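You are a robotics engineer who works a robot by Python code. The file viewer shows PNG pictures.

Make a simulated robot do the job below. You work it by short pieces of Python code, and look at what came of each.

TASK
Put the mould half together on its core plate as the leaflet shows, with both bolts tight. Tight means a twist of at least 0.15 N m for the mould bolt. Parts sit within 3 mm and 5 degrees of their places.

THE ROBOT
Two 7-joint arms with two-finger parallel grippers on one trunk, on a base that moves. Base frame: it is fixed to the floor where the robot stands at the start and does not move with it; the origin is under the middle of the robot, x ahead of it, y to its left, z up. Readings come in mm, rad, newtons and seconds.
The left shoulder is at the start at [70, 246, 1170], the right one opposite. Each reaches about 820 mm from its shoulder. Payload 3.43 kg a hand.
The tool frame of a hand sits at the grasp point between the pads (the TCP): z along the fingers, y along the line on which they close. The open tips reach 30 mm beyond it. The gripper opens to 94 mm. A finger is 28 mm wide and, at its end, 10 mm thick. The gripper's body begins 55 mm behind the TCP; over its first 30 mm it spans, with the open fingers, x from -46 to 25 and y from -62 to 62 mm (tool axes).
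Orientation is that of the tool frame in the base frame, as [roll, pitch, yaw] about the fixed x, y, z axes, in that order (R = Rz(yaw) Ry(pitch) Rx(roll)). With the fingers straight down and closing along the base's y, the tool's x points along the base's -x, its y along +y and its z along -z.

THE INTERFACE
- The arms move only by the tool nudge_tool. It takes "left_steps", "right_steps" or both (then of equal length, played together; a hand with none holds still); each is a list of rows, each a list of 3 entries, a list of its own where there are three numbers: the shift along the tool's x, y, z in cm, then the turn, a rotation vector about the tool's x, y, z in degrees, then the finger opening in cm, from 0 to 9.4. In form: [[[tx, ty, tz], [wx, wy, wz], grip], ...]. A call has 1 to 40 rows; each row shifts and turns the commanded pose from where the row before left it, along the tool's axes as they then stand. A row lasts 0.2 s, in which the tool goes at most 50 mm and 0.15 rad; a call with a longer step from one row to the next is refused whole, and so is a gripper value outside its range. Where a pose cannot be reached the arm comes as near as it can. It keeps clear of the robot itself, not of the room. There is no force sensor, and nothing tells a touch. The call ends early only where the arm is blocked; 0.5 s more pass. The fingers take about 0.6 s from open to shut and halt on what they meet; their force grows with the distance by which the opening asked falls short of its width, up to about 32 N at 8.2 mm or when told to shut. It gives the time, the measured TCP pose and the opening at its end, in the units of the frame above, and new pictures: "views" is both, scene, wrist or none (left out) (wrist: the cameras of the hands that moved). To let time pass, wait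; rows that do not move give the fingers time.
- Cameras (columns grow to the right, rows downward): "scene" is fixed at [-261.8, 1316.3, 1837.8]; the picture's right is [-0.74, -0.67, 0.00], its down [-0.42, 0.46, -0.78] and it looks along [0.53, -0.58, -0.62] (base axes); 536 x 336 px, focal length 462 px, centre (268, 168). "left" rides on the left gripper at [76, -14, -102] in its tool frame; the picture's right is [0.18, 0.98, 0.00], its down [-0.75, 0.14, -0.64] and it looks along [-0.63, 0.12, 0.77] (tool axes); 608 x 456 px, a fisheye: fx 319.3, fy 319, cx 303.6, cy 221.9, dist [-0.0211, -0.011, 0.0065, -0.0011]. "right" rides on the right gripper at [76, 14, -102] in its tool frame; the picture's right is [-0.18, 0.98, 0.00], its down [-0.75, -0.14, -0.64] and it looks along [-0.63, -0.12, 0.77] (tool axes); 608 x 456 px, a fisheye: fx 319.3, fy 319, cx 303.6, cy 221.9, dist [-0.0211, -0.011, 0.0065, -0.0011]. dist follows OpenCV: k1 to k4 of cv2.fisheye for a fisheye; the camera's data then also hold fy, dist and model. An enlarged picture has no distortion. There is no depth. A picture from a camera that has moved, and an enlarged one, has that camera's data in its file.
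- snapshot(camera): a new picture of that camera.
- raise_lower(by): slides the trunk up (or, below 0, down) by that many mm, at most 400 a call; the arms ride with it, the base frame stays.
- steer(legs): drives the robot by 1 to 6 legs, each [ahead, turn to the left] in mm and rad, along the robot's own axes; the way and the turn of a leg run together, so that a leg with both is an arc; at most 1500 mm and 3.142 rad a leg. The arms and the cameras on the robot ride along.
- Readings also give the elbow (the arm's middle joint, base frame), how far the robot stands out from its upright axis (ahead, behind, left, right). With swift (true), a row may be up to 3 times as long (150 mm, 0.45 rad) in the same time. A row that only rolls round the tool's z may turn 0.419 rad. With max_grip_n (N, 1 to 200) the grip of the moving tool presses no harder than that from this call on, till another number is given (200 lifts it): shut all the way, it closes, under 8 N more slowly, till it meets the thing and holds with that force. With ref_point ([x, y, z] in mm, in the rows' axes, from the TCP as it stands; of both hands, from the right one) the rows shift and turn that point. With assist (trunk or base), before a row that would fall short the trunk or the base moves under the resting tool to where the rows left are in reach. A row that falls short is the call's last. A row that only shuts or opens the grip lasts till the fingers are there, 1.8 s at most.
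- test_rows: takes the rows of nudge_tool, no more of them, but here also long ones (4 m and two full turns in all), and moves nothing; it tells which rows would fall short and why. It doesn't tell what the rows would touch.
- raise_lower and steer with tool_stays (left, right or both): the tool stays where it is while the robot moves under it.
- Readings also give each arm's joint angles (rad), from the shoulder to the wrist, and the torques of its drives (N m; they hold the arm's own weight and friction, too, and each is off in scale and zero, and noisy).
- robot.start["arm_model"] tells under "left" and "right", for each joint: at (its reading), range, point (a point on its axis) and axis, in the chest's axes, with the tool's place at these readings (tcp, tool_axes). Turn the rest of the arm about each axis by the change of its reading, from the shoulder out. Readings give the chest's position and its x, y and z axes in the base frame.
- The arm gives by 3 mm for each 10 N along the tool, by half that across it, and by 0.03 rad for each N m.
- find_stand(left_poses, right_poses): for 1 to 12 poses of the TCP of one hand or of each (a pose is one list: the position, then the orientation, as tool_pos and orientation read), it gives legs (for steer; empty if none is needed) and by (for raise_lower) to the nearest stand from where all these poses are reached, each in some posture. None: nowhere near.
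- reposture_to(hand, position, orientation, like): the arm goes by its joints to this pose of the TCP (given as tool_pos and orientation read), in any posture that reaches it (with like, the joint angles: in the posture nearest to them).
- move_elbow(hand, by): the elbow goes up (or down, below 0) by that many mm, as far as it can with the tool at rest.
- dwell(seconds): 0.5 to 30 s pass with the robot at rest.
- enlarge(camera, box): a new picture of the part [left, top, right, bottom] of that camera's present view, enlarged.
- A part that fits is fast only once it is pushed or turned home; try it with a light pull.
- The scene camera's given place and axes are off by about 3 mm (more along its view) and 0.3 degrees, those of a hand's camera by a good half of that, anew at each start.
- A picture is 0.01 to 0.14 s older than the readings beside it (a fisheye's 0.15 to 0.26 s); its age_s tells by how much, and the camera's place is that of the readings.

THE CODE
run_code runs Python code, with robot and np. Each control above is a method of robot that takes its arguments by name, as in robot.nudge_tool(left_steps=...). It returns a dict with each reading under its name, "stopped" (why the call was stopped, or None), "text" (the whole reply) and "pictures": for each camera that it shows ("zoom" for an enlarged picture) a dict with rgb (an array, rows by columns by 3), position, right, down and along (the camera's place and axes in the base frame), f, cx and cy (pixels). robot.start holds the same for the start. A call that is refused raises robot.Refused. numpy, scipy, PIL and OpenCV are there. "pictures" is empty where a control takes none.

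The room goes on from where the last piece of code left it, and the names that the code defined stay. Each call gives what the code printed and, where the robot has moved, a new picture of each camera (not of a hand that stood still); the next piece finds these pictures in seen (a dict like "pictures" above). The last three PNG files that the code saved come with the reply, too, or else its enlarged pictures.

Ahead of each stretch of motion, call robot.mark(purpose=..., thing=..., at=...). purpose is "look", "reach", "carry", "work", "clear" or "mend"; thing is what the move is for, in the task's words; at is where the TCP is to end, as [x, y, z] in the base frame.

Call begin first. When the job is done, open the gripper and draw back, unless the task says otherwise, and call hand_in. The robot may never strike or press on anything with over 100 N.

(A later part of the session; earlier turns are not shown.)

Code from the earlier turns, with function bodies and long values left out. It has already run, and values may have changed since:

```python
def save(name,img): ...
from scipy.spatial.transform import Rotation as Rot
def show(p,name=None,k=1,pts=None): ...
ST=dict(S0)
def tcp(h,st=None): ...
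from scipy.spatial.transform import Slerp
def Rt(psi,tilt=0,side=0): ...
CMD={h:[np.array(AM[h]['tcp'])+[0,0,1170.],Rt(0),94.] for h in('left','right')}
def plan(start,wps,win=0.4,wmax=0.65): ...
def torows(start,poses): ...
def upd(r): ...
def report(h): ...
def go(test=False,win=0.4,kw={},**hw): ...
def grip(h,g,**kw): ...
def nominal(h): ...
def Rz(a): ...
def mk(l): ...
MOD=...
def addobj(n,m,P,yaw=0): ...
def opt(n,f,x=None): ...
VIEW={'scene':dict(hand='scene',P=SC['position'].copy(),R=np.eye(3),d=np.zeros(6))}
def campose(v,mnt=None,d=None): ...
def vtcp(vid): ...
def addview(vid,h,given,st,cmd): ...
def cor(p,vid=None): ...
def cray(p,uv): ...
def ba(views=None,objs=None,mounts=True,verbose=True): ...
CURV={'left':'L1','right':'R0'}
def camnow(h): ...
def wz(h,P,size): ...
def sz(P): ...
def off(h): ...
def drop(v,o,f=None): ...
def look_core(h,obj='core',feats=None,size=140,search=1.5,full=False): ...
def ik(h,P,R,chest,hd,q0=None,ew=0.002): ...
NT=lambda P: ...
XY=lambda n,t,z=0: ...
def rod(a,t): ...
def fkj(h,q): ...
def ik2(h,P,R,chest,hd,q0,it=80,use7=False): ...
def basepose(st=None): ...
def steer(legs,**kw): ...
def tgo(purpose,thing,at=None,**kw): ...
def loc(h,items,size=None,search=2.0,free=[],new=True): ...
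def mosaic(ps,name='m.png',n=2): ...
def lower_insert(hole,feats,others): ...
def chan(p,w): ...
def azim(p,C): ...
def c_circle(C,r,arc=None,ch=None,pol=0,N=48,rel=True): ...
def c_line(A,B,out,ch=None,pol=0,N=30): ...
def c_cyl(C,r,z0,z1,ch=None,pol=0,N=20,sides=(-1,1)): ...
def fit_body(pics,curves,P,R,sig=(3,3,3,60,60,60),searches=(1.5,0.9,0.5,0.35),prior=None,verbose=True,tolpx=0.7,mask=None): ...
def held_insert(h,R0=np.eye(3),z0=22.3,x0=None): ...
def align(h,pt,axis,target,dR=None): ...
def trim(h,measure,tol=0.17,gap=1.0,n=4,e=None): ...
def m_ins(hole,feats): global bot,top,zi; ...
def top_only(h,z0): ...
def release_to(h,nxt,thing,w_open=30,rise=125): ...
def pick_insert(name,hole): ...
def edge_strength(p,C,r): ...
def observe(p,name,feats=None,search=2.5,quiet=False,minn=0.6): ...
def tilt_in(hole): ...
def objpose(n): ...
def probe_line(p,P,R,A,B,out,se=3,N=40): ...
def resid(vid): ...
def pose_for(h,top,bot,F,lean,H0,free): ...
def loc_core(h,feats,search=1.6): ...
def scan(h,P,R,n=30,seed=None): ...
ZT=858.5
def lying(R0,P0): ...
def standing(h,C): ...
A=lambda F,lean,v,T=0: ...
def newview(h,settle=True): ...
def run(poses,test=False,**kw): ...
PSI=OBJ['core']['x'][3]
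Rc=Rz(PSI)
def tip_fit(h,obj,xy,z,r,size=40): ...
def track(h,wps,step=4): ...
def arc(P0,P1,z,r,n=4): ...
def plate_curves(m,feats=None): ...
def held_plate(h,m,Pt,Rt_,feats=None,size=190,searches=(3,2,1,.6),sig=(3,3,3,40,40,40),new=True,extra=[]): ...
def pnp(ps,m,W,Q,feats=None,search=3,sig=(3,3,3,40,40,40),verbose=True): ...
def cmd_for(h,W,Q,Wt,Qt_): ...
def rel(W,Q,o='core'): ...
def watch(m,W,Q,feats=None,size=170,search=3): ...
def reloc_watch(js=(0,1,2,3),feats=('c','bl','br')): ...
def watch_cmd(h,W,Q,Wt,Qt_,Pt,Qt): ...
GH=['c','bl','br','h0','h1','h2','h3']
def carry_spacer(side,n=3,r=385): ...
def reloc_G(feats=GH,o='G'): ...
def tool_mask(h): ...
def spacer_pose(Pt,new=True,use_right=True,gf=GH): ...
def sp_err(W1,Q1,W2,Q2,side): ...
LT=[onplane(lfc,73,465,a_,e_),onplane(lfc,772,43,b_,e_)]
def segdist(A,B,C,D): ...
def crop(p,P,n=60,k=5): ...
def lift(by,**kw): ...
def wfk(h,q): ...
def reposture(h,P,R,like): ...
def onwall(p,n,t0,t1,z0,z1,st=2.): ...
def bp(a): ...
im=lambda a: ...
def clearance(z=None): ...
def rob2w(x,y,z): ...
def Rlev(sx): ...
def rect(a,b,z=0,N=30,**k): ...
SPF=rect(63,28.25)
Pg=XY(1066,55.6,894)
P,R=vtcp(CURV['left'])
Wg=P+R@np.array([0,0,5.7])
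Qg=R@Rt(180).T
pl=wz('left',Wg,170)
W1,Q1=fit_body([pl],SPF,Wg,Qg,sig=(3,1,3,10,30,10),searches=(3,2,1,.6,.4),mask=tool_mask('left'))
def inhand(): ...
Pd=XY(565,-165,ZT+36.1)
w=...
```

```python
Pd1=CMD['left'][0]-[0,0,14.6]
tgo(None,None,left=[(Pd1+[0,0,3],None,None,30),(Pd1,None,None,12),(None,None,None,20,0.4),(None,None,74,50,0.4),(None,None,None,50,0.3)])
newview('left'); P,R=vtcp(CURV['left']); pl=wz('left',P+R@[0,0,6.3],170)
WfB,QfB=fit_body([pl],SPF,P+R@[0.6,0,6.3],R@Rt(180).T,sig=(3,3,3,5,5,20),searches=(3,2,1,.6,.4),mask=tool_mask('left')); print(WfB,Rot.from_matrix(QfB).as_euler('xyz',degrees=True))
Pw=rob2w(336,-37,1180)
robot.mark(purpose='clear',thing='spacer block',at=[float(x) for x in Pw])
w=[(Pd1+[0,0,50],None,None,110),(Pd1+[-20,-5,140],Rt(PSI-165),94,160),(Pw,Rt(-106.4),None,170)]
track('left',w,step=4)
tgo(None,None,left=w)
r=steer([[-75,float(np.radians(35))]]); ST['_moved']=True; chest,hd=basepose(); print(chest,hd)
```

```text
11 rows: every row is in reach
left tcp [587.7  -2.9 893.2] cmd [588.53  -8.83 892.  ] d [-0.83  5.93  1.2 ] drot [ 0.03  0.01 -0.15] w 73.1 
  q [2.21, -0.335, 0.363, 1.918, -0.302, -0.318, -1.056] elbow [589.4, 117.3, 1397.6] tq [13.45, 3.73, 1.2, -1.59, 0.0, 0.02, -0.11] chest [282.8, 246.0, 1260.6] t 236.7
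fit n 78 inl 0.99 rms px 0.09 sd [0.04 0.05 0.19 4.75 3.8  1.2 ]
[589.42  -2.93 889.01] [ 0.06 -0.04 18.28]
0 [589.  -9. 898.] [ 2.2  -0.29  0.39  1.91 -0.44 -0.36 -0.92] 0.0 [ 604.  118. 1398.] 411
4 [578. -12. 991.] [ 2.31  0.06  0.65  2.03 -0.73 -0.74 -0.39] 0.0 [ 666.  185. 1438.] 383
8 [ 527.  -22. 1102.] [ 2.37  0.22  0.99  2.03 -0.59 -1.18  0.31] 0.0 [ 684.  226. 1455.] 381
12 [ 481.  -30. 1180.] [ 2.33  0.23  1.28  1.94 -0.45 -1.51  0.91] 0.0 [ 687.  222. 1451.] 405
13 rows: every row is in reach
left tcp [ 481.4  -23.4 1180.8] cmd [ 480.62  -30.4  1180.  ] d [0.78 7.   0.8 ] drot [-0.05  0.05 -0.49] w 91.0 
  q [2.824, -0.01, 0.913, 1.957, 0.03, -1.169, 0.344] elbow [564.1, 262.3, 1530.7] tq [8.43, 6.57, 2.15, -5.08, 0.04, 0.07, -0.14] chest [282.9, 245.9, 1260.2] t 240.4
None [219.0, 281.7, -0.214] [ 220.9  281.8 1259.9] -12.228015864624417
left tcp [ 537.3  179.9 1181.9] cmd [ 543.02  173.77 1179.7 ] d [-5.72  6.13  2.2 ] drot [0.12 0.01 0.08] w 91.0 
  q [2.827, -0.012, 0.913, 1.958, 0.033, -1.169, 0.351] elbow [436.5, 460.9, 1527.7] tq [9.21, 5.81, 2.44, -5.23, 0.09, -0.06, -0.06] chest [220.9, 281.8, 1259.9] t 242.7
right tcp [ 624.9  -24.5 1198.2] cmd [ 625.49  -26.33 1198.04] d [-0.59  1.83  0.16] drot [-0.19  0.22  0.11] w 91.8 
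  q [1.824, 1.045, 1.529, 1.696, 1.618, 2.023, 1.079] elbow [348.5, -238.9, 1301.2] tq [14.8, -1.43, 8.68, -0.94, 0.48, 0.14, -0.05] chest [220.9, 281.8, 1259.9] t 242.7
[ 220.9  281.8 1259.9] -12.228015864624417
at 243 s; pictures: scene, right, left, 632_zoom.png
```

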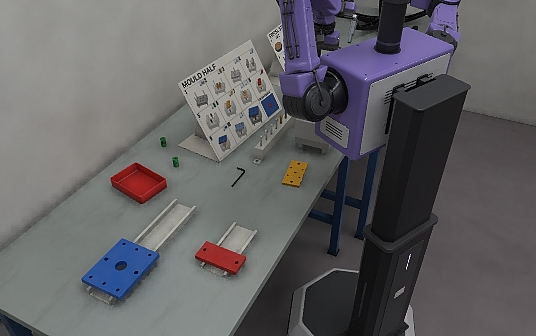

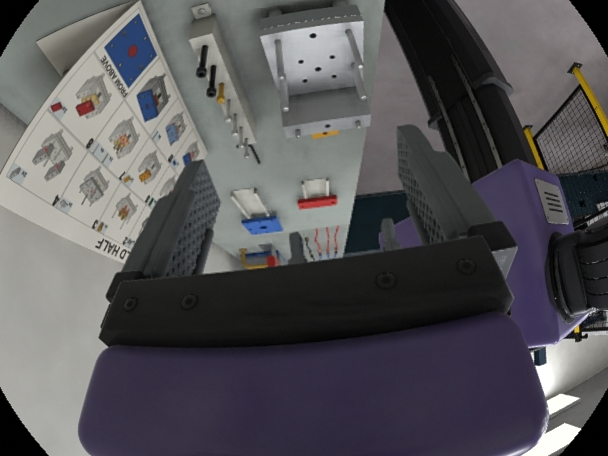

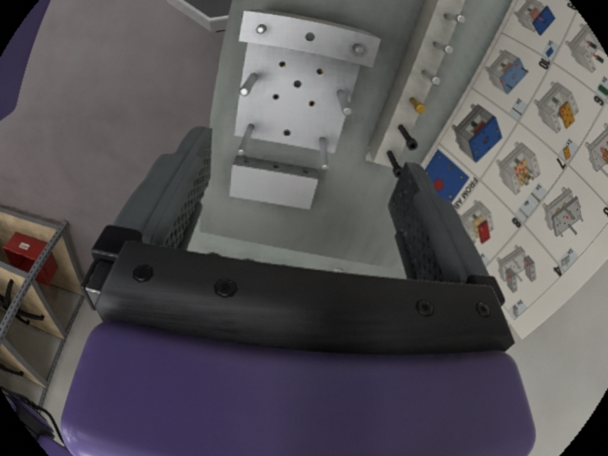

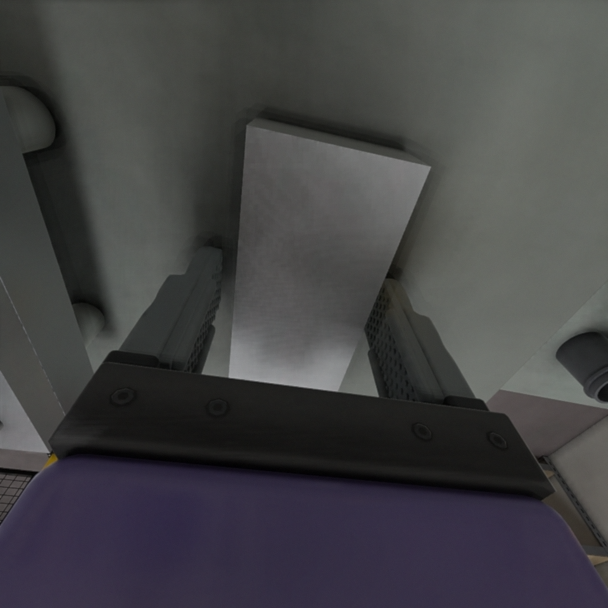

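```python
def resync(h):
    P,R=vtcp(CURV[h]); CMD[h]=[P.copy(),R.copy(),CMD[h][2]]; VIEW[CURV[h]]['raw']['cmd']=(P.copy(),R.copy(),CMD[h][2])
print(GH,MOD['grey'].keys(),MOD['spacer'])
a=loc('left',[('G',GH)],size=190,search=3.5); b=loc('right',[('G',GH)],size=190,search=3.5)
pl=wz('left',WfB,170)
W2,Q2=fit_body([pl],SPF,WfB,QfB,sig=(4,4,1,3,3,20),searches=(3,2,1,.6,.4)); print(W2,Rot.from_matrix(Q2).as_euler('xyz',degrees=True))
mosaic(a+b+[pl])
for h in('left','right'): print(h,tcp(h)[0]-vtcp(CURV[h])[0],np.degrees(Rot.from_matrix(tcp(h)[1]@vtcp(CURV[h])[1].T).as_rotvec()))
```

```text
['c', 'bl', 'br', 'h0', 'h1', 'h2', 'h3'] dict_keys(['c', 'bl', 'br', 'h0', 'h1', 'h2', 'h3', 'g0', 'g1', 'g2', 'g3']) {'c': (array([0., 0., 0.]), 4.3), 'f': (array([44.,  0.,  0.]), 4.3), 'n': (array([-44.,   0.,   0.]), 4.3)}
L82 G {'c': [-0.2, 0.4], 'br': [-0.1, 0.4], 'h0': [-0.2, 0.4], 'h1': [-0.2, 0.4], 'h2': [-0.2, 0.4], 'h3': [-0.2, 0.4]} miss ['bl']
cost 0.1 n 18 rms mm 0.009 bad []
 view L82 [ 0.22 -0.45 -0.23 -0.06 -0.02 -0.39] true-cmd [-5.87  5.91  1.51] [ 0.11  0.06 -0.06]
R83 G {'c': [0.5, 1.2], 'br': [0.5, 1.0], 'h0': [0.5, 1.3], 'h1': [0.6, 1.1], 'h2': [0.5, 1.2], 'h3': [0.4, 1.3]} miss ['bl']
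cost 0.4 n 18 rms mm 0.018 bad []
 view R83 [-0.75 -0.38 -0.72 -0.27 -0.1   0.33] true-cmd [-1.79  1.04 -0.13] [-0.22  0.18  0.08]
fit n 120 inl 1.0 rms px 0.06 sd [0.05 0.11 0.16 1.56 2.01 1.32]
[589.33  -3.49 888.96] [ 0.01 -0.01 18.29]
left [-0.25  0.32  0.89] [ 0.01 -0.06  0.02]
right [0.71 0.99 0.48] [ 0.09  0.01 -0.05]
at 243 s; pictures: scene, m.png
```

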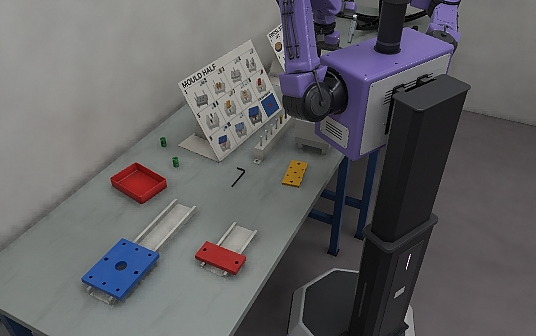

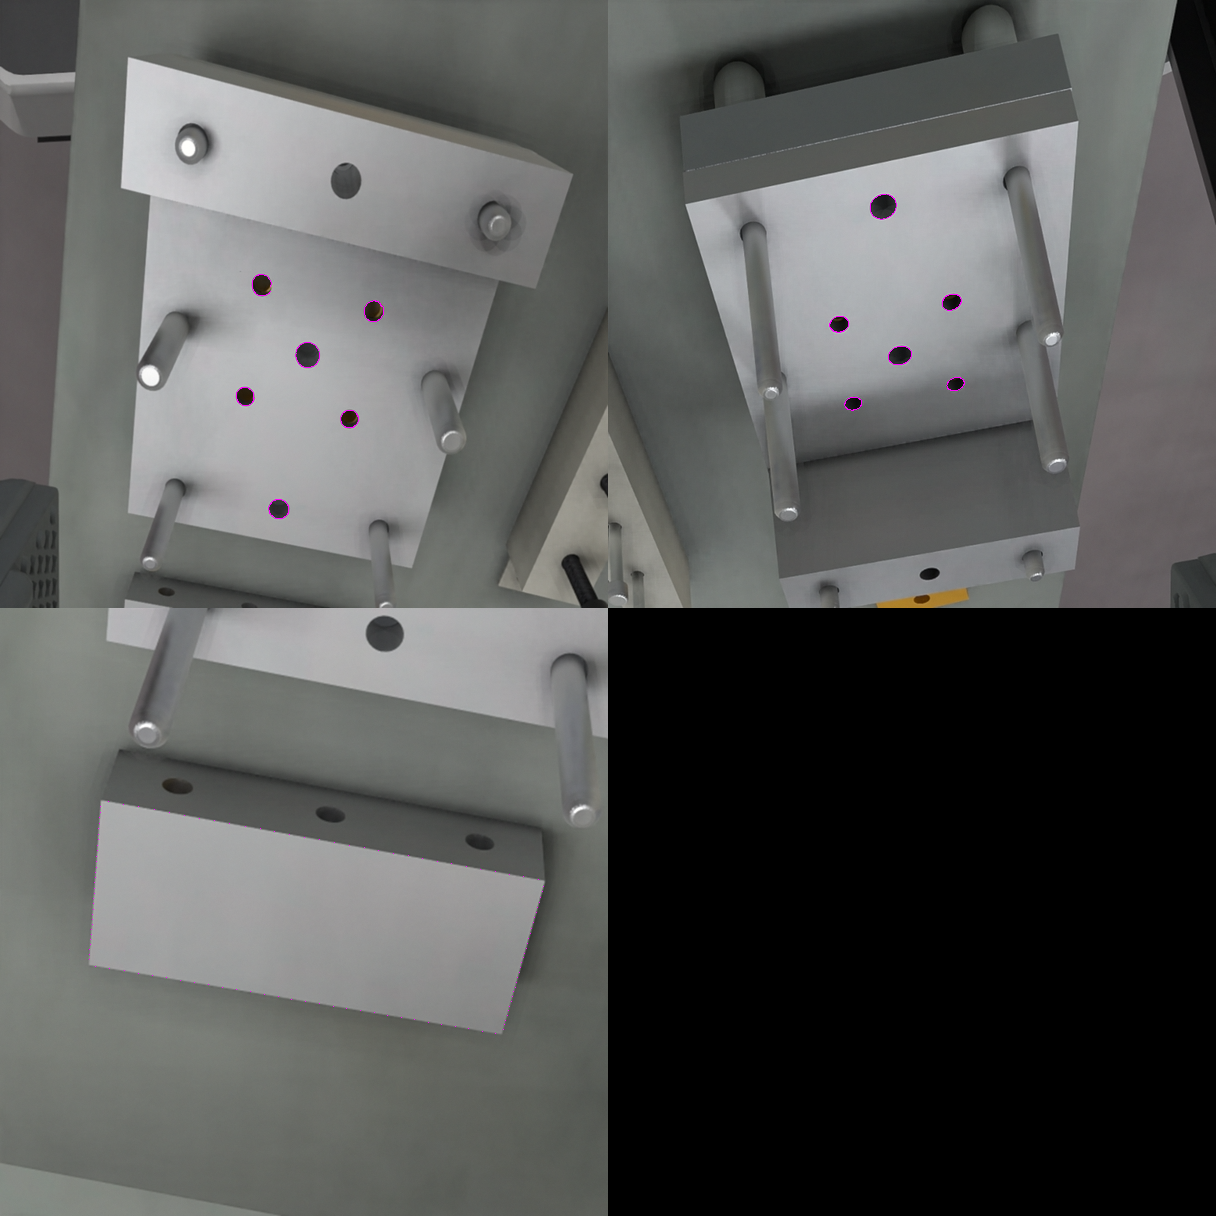

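```python
resync('left'); resync('right'); WfB,QfB=W2,Q2
P,R=vtcp(CURV['left'])
pf=wz('left',P+R@[0,52,0],100); 
pts=[P+R@np.array([x,91/2+y,z]) for x,y,z in[(14,0,30),(14,10,30),(14,0,10),(14,10,10),(14,0,0),(14,10,0),(14,20,0),(14,0,-20),(14,10,-20),(14,20,-20),(-14,0,30),(0,0,30)]]
save('f.png',show(pf,k=2,pts=pts))
Rp=Rt(PSI-180); Pg=WfB+[0,0,9.5]
w=[(Pg+[5,-5,150],Rp,76,190),(Pg+[0,0,42],None,None,120)]
track('right',w,step=3); print(go(test=True,right=w)['text'])
Phov=opt('core',(0,-63-15-9.5,81.5+6+28.25))
w2=w+[(Pg,None,None,100),(Pg+[0,0,60],None,None,100),(opt('core',(0,-130,81.5+25+28.25)),Rlev(1),None,100),(Phov,None,None,100),(Phov-[0,0,56],None,None,100)]
print(go(test=True,right=w2)['text']); track('right',w2,step=4)
```

```text
0 [ 623.  -25. 1195.] [1.84 1.04 1.5  1.7  1.62 2.01 1.05] 0.0 [ 349. -239. 1303.] 457
3 [ 617.  -22. 1164.] [1.87 1.01 1.41 1.75 1.55 2.   0.76] 0.0 [ 356. -235. 1308.] 446
6 [ 610.  -18. 1130.] [1.89 0.99 1.33 1.84 1.45 1.93 0.5 ] 0.0 [ 360. -233. 1310.] 427
9 [ 604.  -14. 1096.] [1.89 0.99 1.27 1.95 1.34 1.83 0.28] 0.0 [ 361. -233. 1309.] 402
12 [ 597.  -10. 1062.] [1.88 1.01 1.21 2.07 1.2  1.71 0.1 ] 0.0 [ 358. -235. 1304.] 372
15 [ 592.   -7. 1008.] [1.78 1.   1.16 2.11 1.09 1.56 0.1 ] 0.0 [ 363. -235. 1285.] 362
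18 [590.  -4. 946.] [1.65 0.96 1.11 2.06 1.01 1.42 0.18] 0.0 [ 375. -230. 1261.] 375
19 [589.  -3. 940.] [1.63 0.95 1.11 2.05 1.   1.41 0.19] 0.0 [ 376. -229. 1259.] 377
20 rows: every row is in reach
every row is in reach
42 rows: every row is in reach
every row is in reach
0 [ 623.  -25. 1195.] [1.84 1.04 1.5  1.7  1.62 2.01 1.05] 0.0 [ 349. -239. 1303.] 457
4 [ 615.  -20. 1151.] [1.88 1.   1.38 1.78 1.51 1.98 0.65] 0.0 [ 358. -234. 1309.] 440
8 [ 605.  -15. 1104.] [1.89 0.99 1.28 1.92 1.37 1.86 0.33] 0.0 [ 361. -233. 1309.] 408
12 [ 596.  -10. 1057.] [1.87 1.01 1.2  2.08 1.18 1.69 0.08] 0.0 [ 357. -235. 1302.] 368
16 [591.  -5. 972.] [1.7  0.98 1.13 2.08 1.04 1.48 0.15] 0.0 [ 370. -233. 1271.] 368
20 [589.  -3. 912.] [1.57 0.92 1.09 2.01 0.98 1.35 0.22] 0.0 [ 383. -225. 1246.] 387
24 [588.   1. 969.] [1.64 1.03 1.19 2.03 1.24 1.4  0.02] 0.0 [ 356. -239. 1260.] 382
28 [585.  15. 999.] [ 1.51  1.1   1.32  1.85  1.79  1.42 -0.41] 0.0 [ 337. -247. 1243.] 423
32 [ 582.   28. 1028.] [ 1.31  1.07  1.44  1.67  2.18  1.63 -0.78] 0.0 [ 340. -242. 1213.] 465
36 [ 573.   58. 1039.] [ 1.07  1.    1.59  1.61  2.35  1.74 -0.93] 0.0 [ 344. -230. 1173.] 477
40 [567.  78. 979.] [ 0.9   0.9   1.66  1.5   2.27  1.73 -0.99] 0.0 [ 350. -212. 1136.] 497
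41 [567.  78. 974.] [ 0.88  0.89  1.67  1.49  2.25  1.73 -0.99] 0.0 [ 350. -210. 1132.] 500
at 243 s; pictures: scene, f.png
```

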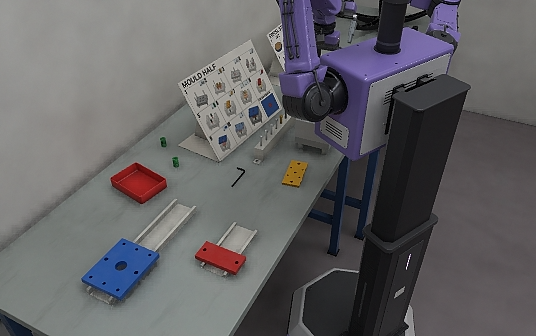

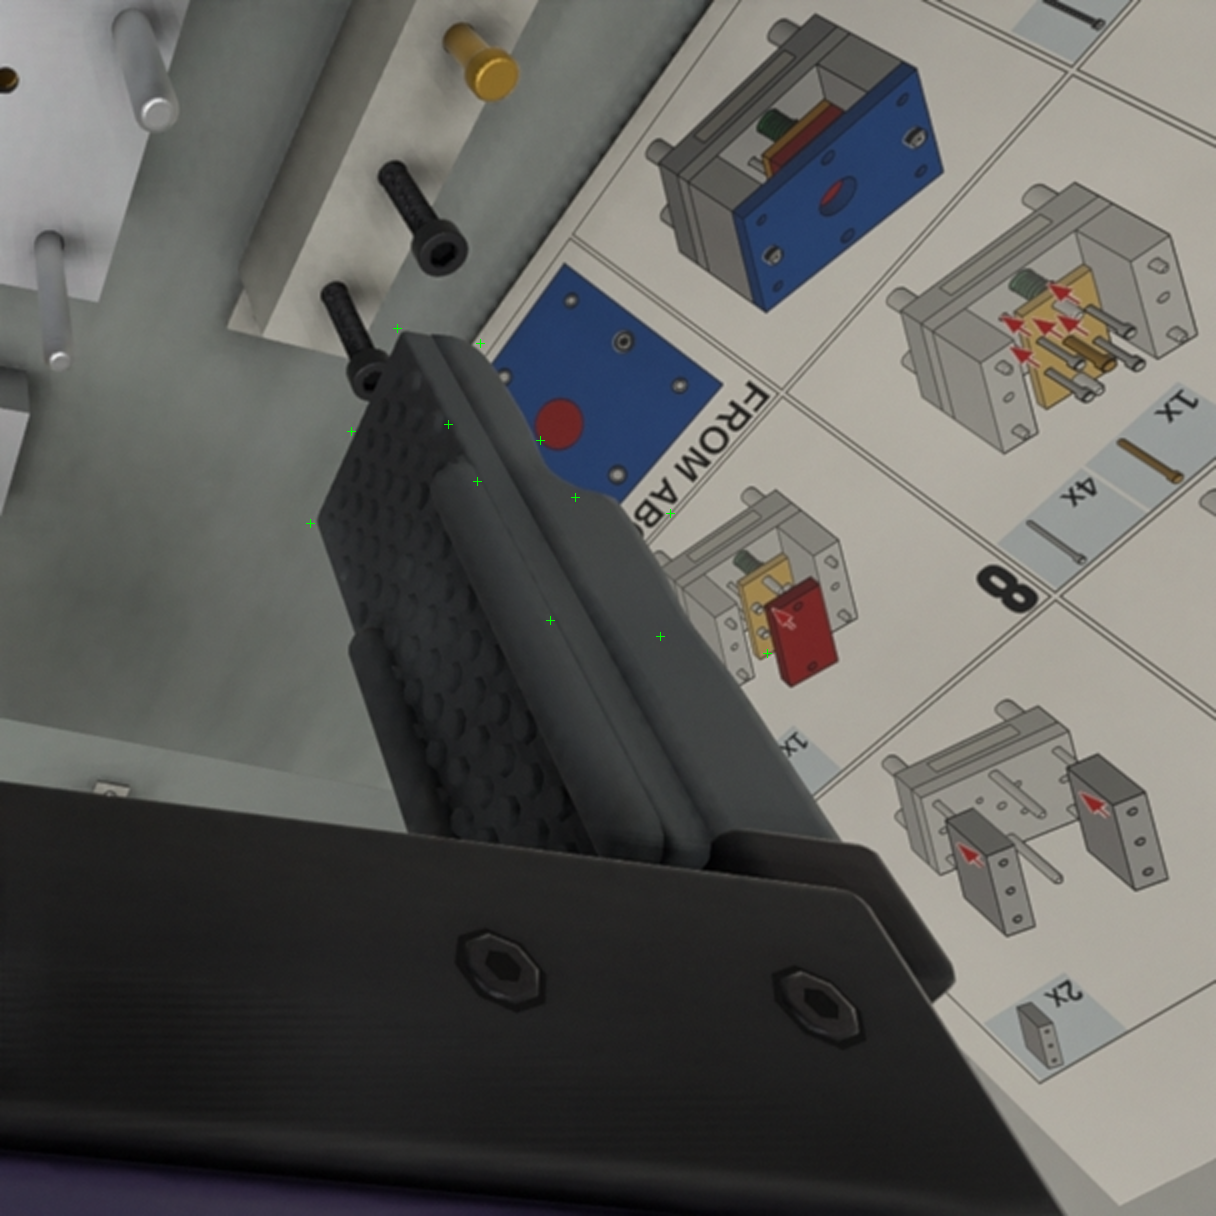

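```python
Pg=WfB+[0,0,5.8]
w=[(Pg+[5,-5,150],Rp,76,190),(Pg+[0,0,38],None,None,120)]
tgo('mend','spacer block',at=Pg,right=w)
newview('right'); P,R=vtcp(CURV['right']); pr=wz('right',WfB,190)
W2,Q2=fit_body([pr],SPF,WfB,QfB,sig=(4,4,3,3,3,20),searches=(3,2,1,.6,.4),mask=tool_mask('right')); print('block in tool',R.T@(W2-P),np.degrees(Rot.from_matrix((R@Rt(180).T).T@Q2).as_rotvec()),W2-WfB,off('right'))
mosaic([pr])
```

```text
20 rows: every row is in reach
right tcp [589.6  -2.  932.4] cmd [589.33  -3.49 932.76] d [ 0.27  1.49 -0.36] drot [ 0.1  -0.21 -0.04] w 76.6 
  q [1.548, 0.962, 1.178, 2.039, 0.951, 1.431, 0.175] elbow [372.4, -226.5, 1247.8] tq [13.16, 0.25, 7.81, 1.24, -0.1, -0.13, 0.0] chest [220.8, 283.6, 1261.9] t 247.8
fit n 120 inl 1.0 rms px 0.12 sd [0.04 0.04 0.15 2.59 2.11 0.99]
block in tool [ 0.39  0.37 43.7 ] [-0.05  0.24  0.09] [0.8  0.28 0.23] [0.18 0.42 0.13]
at 248 s; pictures: scene, right, m.png
```

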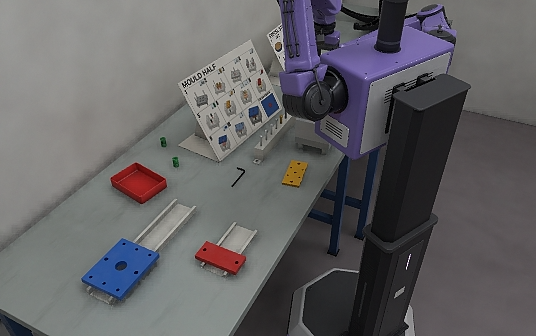

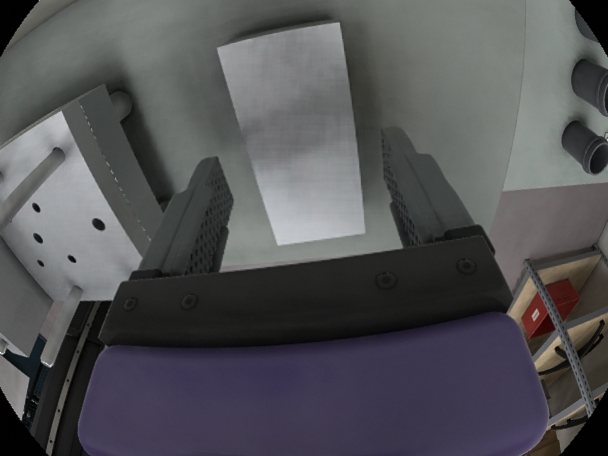

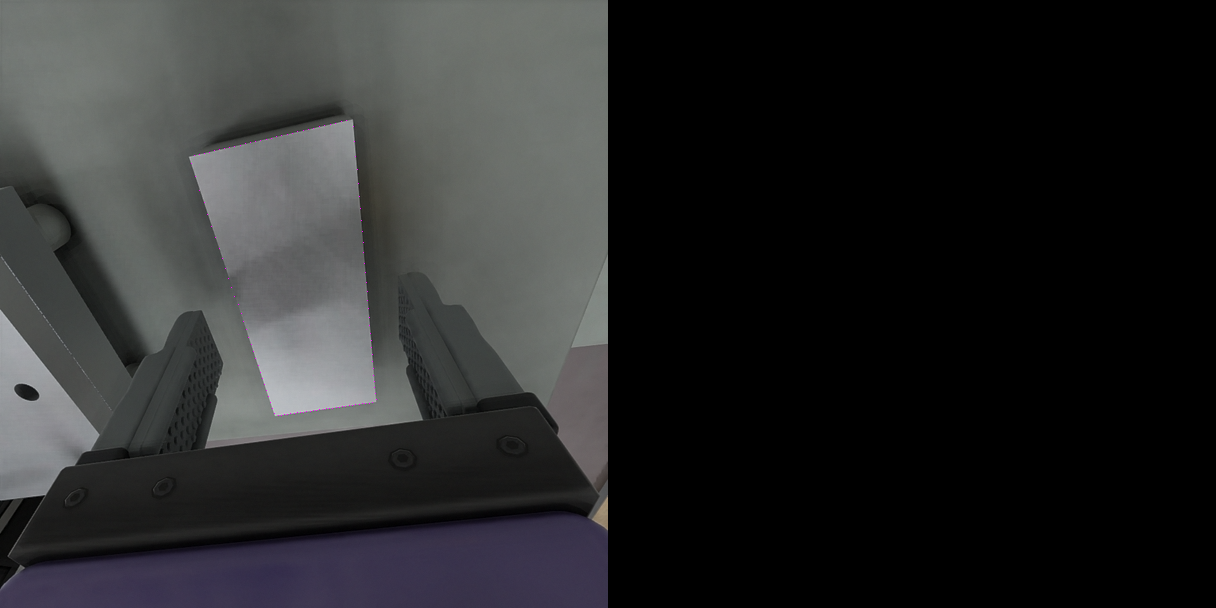

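```python
Pg=CMD['right'][0]+R@np.array([0.4,0.4,37.7])
tgo(None,None,right=[(Pg,None,None,60),(None,None,None,50,0.4),(None,None,38,50,0.6),(None,None,None,50,0.5)])
assert 55<ST['right_width']<58
Phov=opt('core',(0,-63-15-6,81.5+7+28.25))
w=[(Pg+[0,0,8],None,None,30),(Pg+[0,0,60],None,None,90),(opt('core',(0,-135,81.5+25+28.25)),Rlev(1),None,100),(Phov+[0,0,8],None,None,70),(Phov,None,None,25)]
tgo('carry','spacer block',at=Phov-[0,0,58],right=w,win=0.6)
a=loc('left',[('G',['c','h0','h1','h2','h3']),('SA',None)],size=120,search=2.5)
Wb=Phov+Rc@[0,21,28.25]
pl=wz('left',Wb-[0,0,25],170); newview('right'); pr=wz('right',Wb-[0,0,45],200); mosaic([pl,pr])
```

```text
13 rows: every row is in reach
right tcp [590.   -2.5 895.5] cmd [589.96  -3.66 895.06] d [0.04 1.16 0.44] drot [ 0.1  -0.21 -0.04] w 56.5 
  q [1.473, 0.918, 1.154, 1.97, 0.923, 1.347, 0.213] elbow [382.3, -222.7, 1231.4] tq [14.99, -0.29, 8.51, 1.86, -0.07, -0.23, -0.05] chest [221.0, 283.2, 1261.9] t 252.1
25 rows: every row is in reach
right tcp [ 567.1   82.  1032.9] cmd [ 565.46   81.13 1030.72] d [1.64 0.87 2.18] drot [ 0.01 -0.06 -0.21] w 56.5 
  q [1.117, 0.984, 1.501, 1.656, 2.428, 1.642, -0.92] elbow [349.7, -227.8, 1176.5] tq [14.97, 1.4, 9.37, 2.84, 1.82, 1.25, -0.06] chest [220.8, 283.4, 1258.7] t 257.5
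L85 G {'c': [0.1, 0.2], 'h0': [0.1, 0.3], 'h1': [0.2, 0.2], 'h2': [0.1, 0.2], 'h3': [0.1, 0.2]} miss []
L85 SA {'c': [-0.3, 0.5], 'f': [0.1, 0.3], 'n': [-0.2, 0.0]} miss []
cost 8.2 n 22 rms mm 0.08 bad []
 view L85 [ 0.43 -0.43 -0.99 -0.1   1.56 -1.51] true-cmd [ 0.96 -0.34 -0.35] [-0.03  0.06 -0.07]
at 258 s; pictures: scene, right, m.png
```

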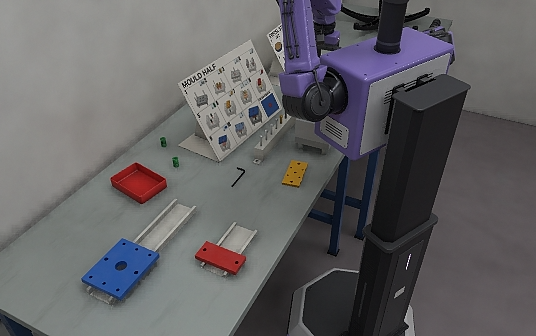

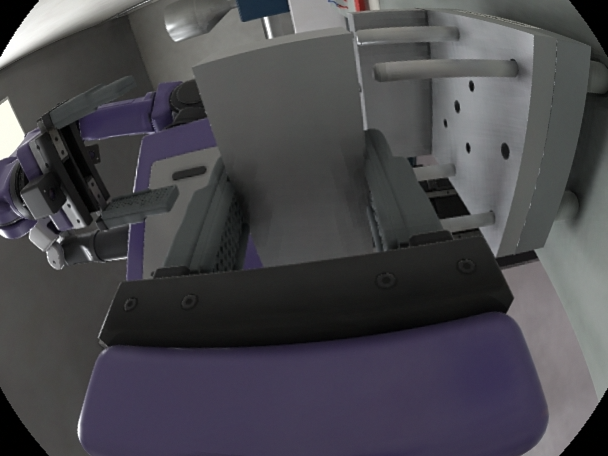

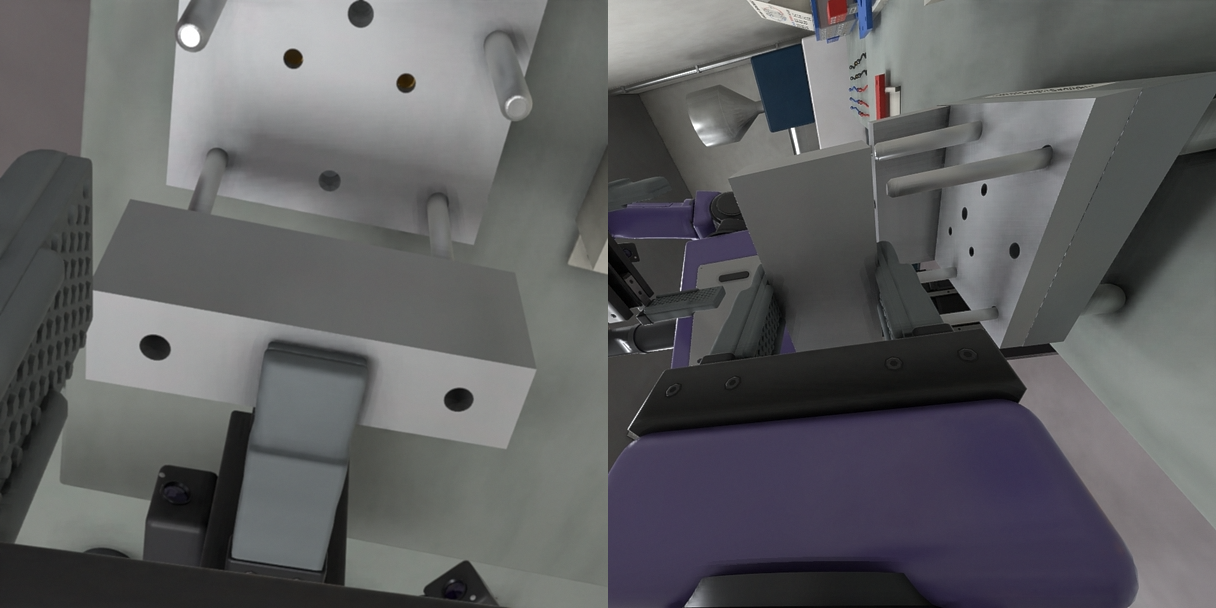

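```python
GV=['c','br','h0','h1','h2','h3']
BL=[c_circle((44,0,0),4.3,pol=1),c_circle((-44,0,0),4.3,pol=1)]+[c_line((s*20,y,0),(s*61,y,0),(0,np.sign(y),0)) for s in(1,-1) for y in(15,-15)]+[c_line((s*63,-13,0),(s*63,13,0),(s,0,0),N=15) for s in(1,-1)]+[c_line((-61,15,-56.5),(61,15,-56.5),(0,0,-1),N=40)]+[c_line((s*63,15,-2),(s*63,15,-54),(s,0,0),N=20) for s in(1,-1)]
BR=[c_line((20,-15,0),(61,-15,0),(0,0,1)),c_line((20,-15,-56.5),(61,-15,-56.5),(0,0,-1)),c_line((63,-15,-2),(63,-15,-54),(1,0,0))]
def blockpose(Wb):
    a=loc('left',[('G',GV)],size=140,search=2.5); resid(CURV['left'])
    pl=wz('left',Wb-[0,0,25],170); W1,Q1=fit_body([pl],BL,Wb,Rc,sig=(4,4,4,20,20,20),searches=(3,2,1,.6,.4)); print('left',*rel(W1,Q1,'G'),'bottom',rel(W1-56.5*Q1[:,2],Q1,'G')[0])
    b=loc('right',[('G',GV)],size=110,search=3); resid(CURV['right'])
    pr=wz('right',Wb+Rc@[40,-15,-28],110); W2,Q2=fit_body([pl,pr][1:],BR,W1,Q1,sig=(2,2,2,10,10,10),searches=(2,1,.6,.4)); print('right',*rel(W2,Q2,'G'),'bottom',rel(W2-56.5*Q2[:,2],Q2,'G')[0])
    P,R=vtcp(CURV['right']); print('in tool',R.T@(W2-28.25*Q2[:,2]-P),R.T@(W1-28.25*Q1[:,2]-P))
    mosaic([pl,pr,a[0],b[0]]); return W1,Q1,W2,Q2
W1,Q1,W2,Q2=blockpose(Wb+[1.5,0.5,2])
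```

```text
L87 G {'c': [0.2, 0.2], 'br': [0.2, 0.1], 'h0': [0.2, 0.3], 'h1': [0.2, 0.2], 'h2': [0.1, 0.2], 'h3': [0.1, 0.2]} miss []
cost 0.2 n 18 rms mm 0.004 bad []
 view L87 [-0.05 -0.44 -0.92 -0.02  0.   -0.33] true-cmd [ 0.48 -0.34 -0.28] [-0.03 -0.03 -0.  ]
[('G', 'c', [0.0, 0.0]), ('G', 'br', [-0.0, 0.0]), ('G', 'h0', [-0.01, 0.01]), ('G', 'h1', [0.01, -0.0]), ('G', 'h2', [-0.0, -0.0]), ('G', 'h3', [-0.0, -0.01])]
fit n 324 inl 0.99 rms px 0.19 sd [0.04 0.05 0.08 0.92 1.26 0.93]
left [ -0.13 -63.41 132.04] [-0.2  -0.14  0.11] bottom [  0.01 -63.61  75.54]
R88 G {'c': [-0.3, 1.8], 'br': [-0.2, 1.4], 'h1': [-0.1, 1.7], 'h2': [-0.4, 1.7], 'h3': [-0.4, 1.8]} miss ['h0']
cost 0.4 n 16 rms mm 0.014 bad []
 view R88 [-0.67 -0.7  -0.7   0.29  0.13  0.11] true-cmd [ 0.96 -0.35  1.36] [-0.03 -0.08 -0.23]
[('G', 'c', [0.02, 0.01]), ('G', 'br', [-0.02, 0.02]), ('G', 'h1', [0.02, -0.01]), ('G', 'h2', [-0.02, 0.01]), ('G', 'h3', [0.03, -0.06])]
fit n 90 inl 0.98 rms px 0.23 sd [0.07 0.3  0.13 8.27 3.6  5.85]
right [ -0.05 -63.63 132.2 ] [-0.16 -0.08  0.18] bottom [  0.03 -63.79  75.7 ]
in tool [-0.89 -0.01 20.92] [-0.94  0.15 21.12]
at 258 s; pictures: m.png
```

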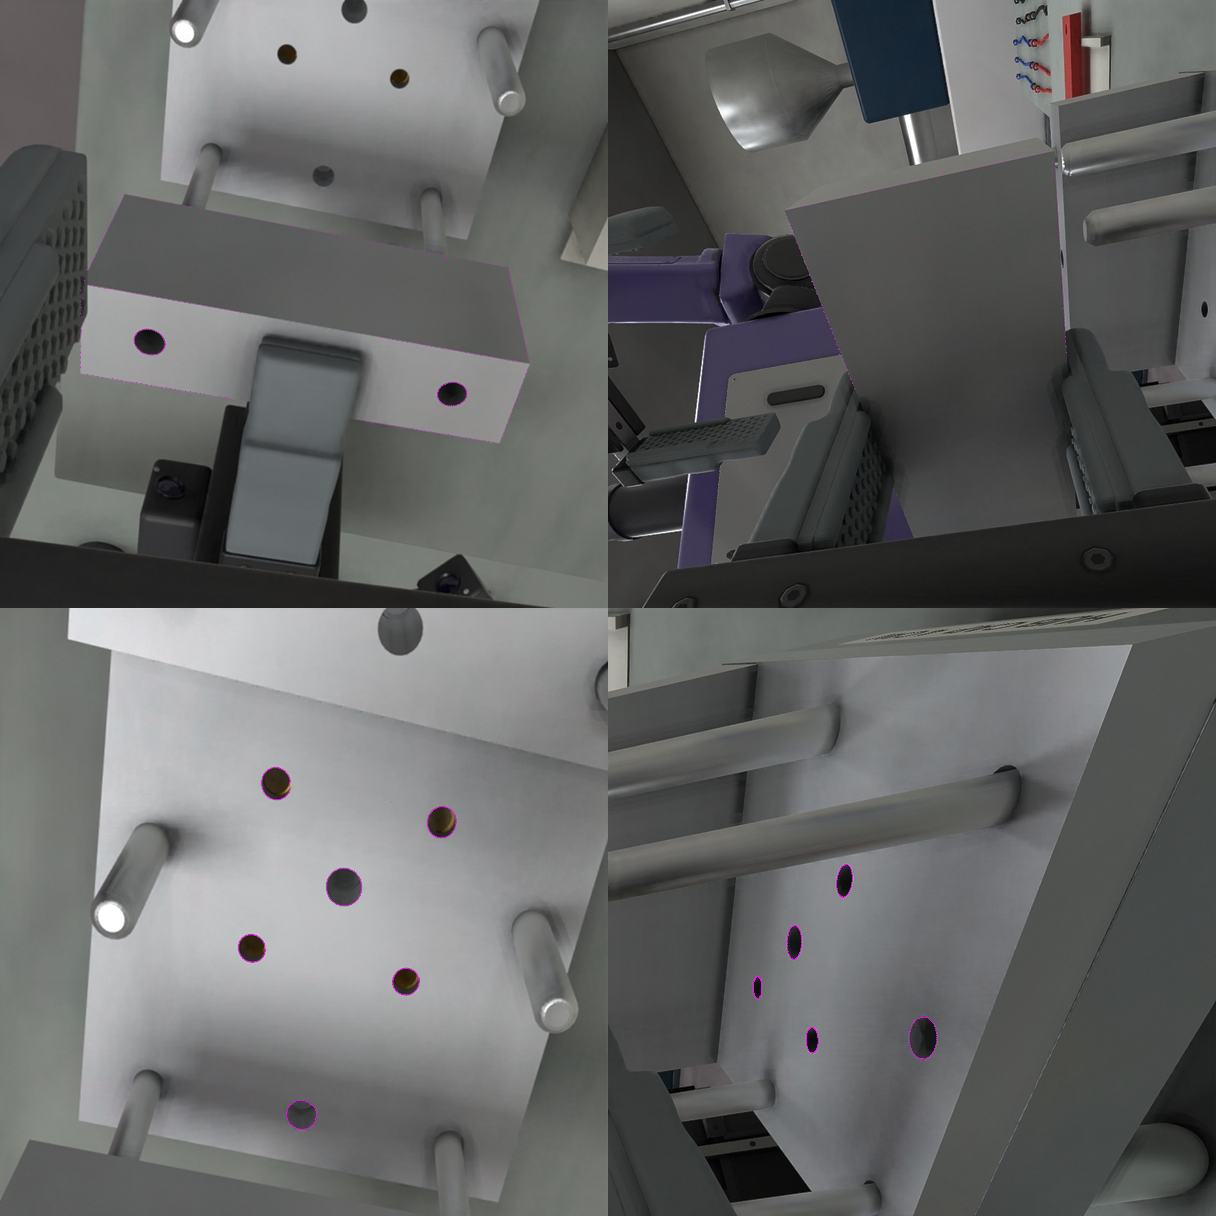

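```python
Wm=(W1+W2)/2; Qm=Slerp([0,1],Rot.from_matrix([Q1,Q2]))(0.5).as_matrix()
Pc,Rn=cmd_for('right',Wm,Qm,opt('G',(0,-63,132.1)),Rc)
tgo(None,None,right=[(Pc-[0,0,4],Rn,None,12),(Pc-[0,0,17],None,None,12)])
W1,Q1,W2,Q2=blockpose(opt('G',(0,-63,115)))
```

```text
10 rows: every row is in reach
right tcp [ 566.1   82.7 1015.9] cmd [ 565.25   81.7  1013.63] d [0.85 1.   2.27] drot [-0.   -0.06  0.05] w 56.5 
  q [1.093, 0.958, 1.487, 1.614, 2.421, 1.653, -0.958] elbow [354.6, -220.5, 1167.6] tq [14.73, 2.01, 9.15, 3.59, 1.75, 1.33, -0.06] chest [220.9, 283.3, 1258.7] t 260.3
L89 G {'c': [0.1, 0.2], 'br': [0.2, 0.1], 'h0': [0.1, 0.3], 'h1': [0.2, 0.2], 'h2': [0.1, 0.1], 'h3': [0.1, 0.2]} miss []
cost 0.1 n 18 rms mm 0.006 bad []
 view L89 [-0.05 -0.33 -0.67 -0.05 -0.03 -0.3 ] true-cmd [ 0.52 -0.38 -0.08] [-0.03 -0.03  0.  ]
[('G', 'c', [0.0, -0.0]), ('G', 'br', [-0.01, 0.01]), ('G', 'h0', [0.0, 0.01]), ('G', 'h1', [0.0, -0.0]), ('G', 'h2', [-0.0, -0.0]), ('G', 'h3', [-0.0, -0.01])]
fit n 325 inl 0.99 rms px 0.08 sd [0.03 0.05 0.08 0.91 1.25 0.87]
left [ -0.25 -63.1  114.37] [0.05 0.01 0.03] bottom [ -0.25 -63.05  57.87]
R90 G {'c': [0.4, 1.8], 'br': [0.5, 1.8], 'h1': [0.4, 2.0], 'h2': [0.3, 1.8], 'h3': [0.3, 1.8]} miss ['h0']
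cost 1.1 n 16 rms mm 0.015 bad []
 view R90 [-0.9  -1.45 -0.26  0.21  0.24 -1.9 ] true-cmd [ 0.82 -0.65  0.65] [ 0.05 -0.04 -0.15]
[('G', 'c', [0.04, -0.05]), ('G', 'br', [-0.0, 0.02]), ('G', 'h1', [-0.01, 0.05]), ('G', 'h2', [-0.02, -0.01]), ('G', 'h3', [0.01, -0.05])]
fit n 89 inl 1.0 rms px 0.23 sd [0.08 0.29 0.13 8.36 3.7  6.01]
right [ -0.2  -63.32 114.44] [0.07 0.02 0.  ] bottom [ -0.22 -63.25  57.94]
in tool [-0.87  0.05 20.98] [-0.92  0.12 21.19]
at 261 s; pictures: scene, right, m.png
```

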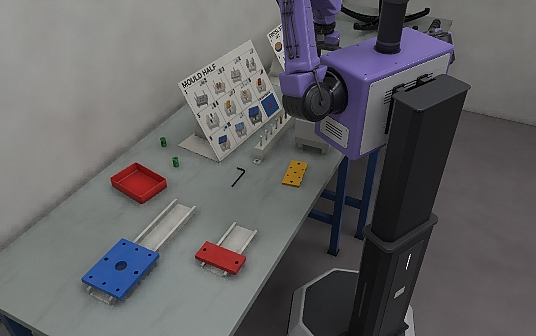

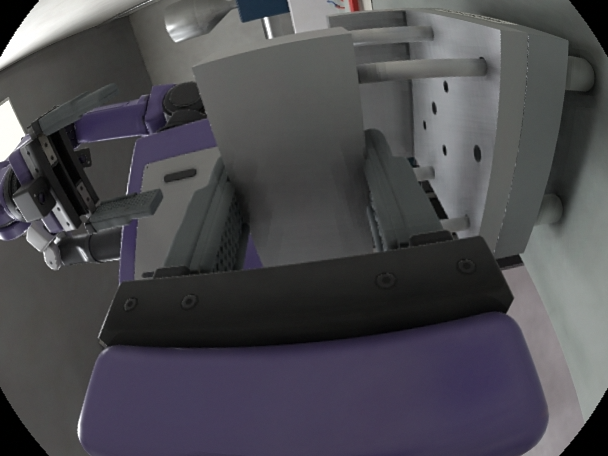

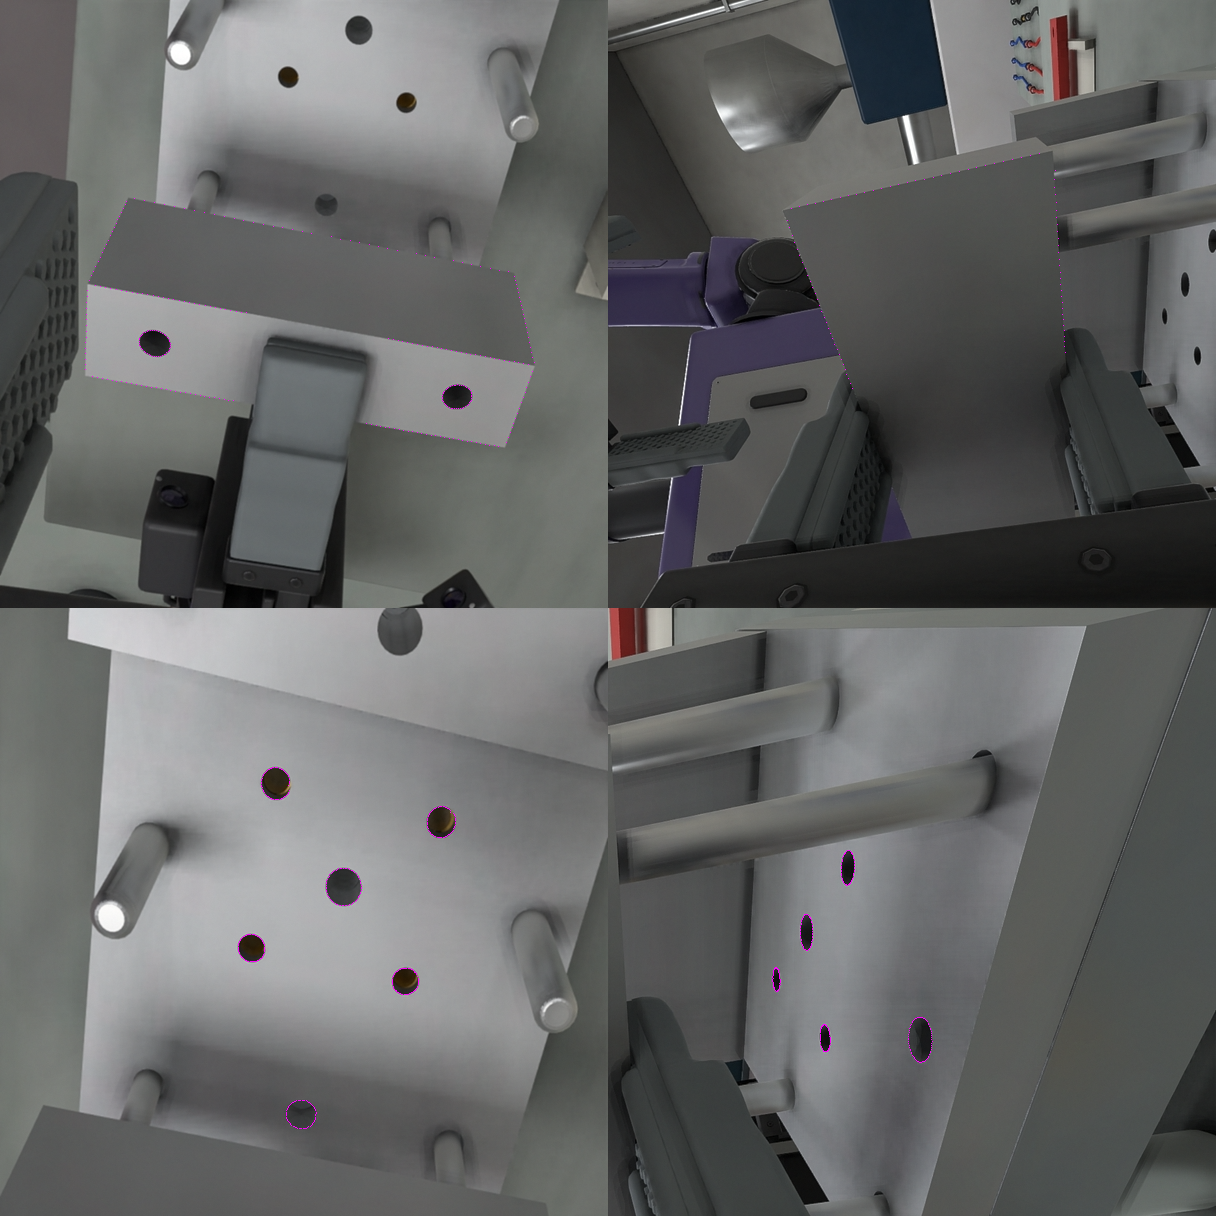

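```python
Pc=CMD['right'][0]+Rc@[0.2,0.15,-42.2]
tgo(None,None,right=[(Pc+[0,0,6],None,None,35),(Pc,None,None,15)])
W1,Q1,W2,Q2=blockpose(opt('G',(0,-63,72.2)))
```

```text
10 rows: every row is in reach
right tcp [565.6  82.  972.9] cmd [565.4   81.9  971.43] d [0.2  0.1  1.47] drot [-0.   -0.06  0.05] w 56.5 
  q [1.037, 0.89, 1.457, 1.499, 2.395, 1.686, -1.056] elbow [367.5, -212.1, 1151.7] tq [14.8, 1.75, 8.64, 3.58, 1.63, 1.37, -0.05] chest [220.9, 283.3, 1258.7] t 263.3
L91 G {'c': [0.2, 0.2], 'h0': [0.2, 0.3], 'h1': [0.2, 0.2], 'h2': [0.1, 0.2], 'h3': [0.1, 0.2]} miss ['br']
cost 0.1 n 16 rms mm 0.004 bad []
 view L91 [-0.09 -0.37 -0.64 -0.03  0.   -0.35] true-cmd [ 0.53 -0.42 -0.06] [-0.03 -0.02 -0.  ]
[('G', 'c', [-0.0, 0.0]), ('G', 'h0', [0.0, 0.0]), ('G', 'h1', [0.01, 0.0]), ('G', 'h2', [-0.0, 0.0]), ('G', 'h3', [-0.0, -0.01])]
fit n 326 inl 0.99 rms px 0.17 sd [0.03 0.05 0.1  0.86 1.27 0.77]
left [ -0.77 -63.13  72.24] [0.09 0.01 0.01] bottom [ -0.78 -63.04  15.74]
R92 G {'c': [-2.0, 3.4], 'h1': [-1.6, 3.3]} miss ['br', 'h0', 'h2', 'h3']
cost 0.1 n 10 rms mm 0.009 bad []
 view R92 [-0.31 -0.6  -0.54  0.02  0.07 -0.  ] true-cmd [-0.14 -0.46  0.55] [ 0.03  0.   -0.12]
[('G', 'c', [0.06, -0.07]), ('G', 'h1', [-0.04, 0.06])]
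fit n 90 inl 1.0 rms px 0.2 sd [0.07 0.29 0.12 8.34 3.65 5.71]
right [ -0.94 -62.91  72.25] [0.27 0.14 0.44] bottom [ -1.07 -62.64  15.75]
in tool [-1.01 -0.06 20.85] [-0.78 -0.05 20.55]
at 264 s; pictures: scene, right, m.png
```

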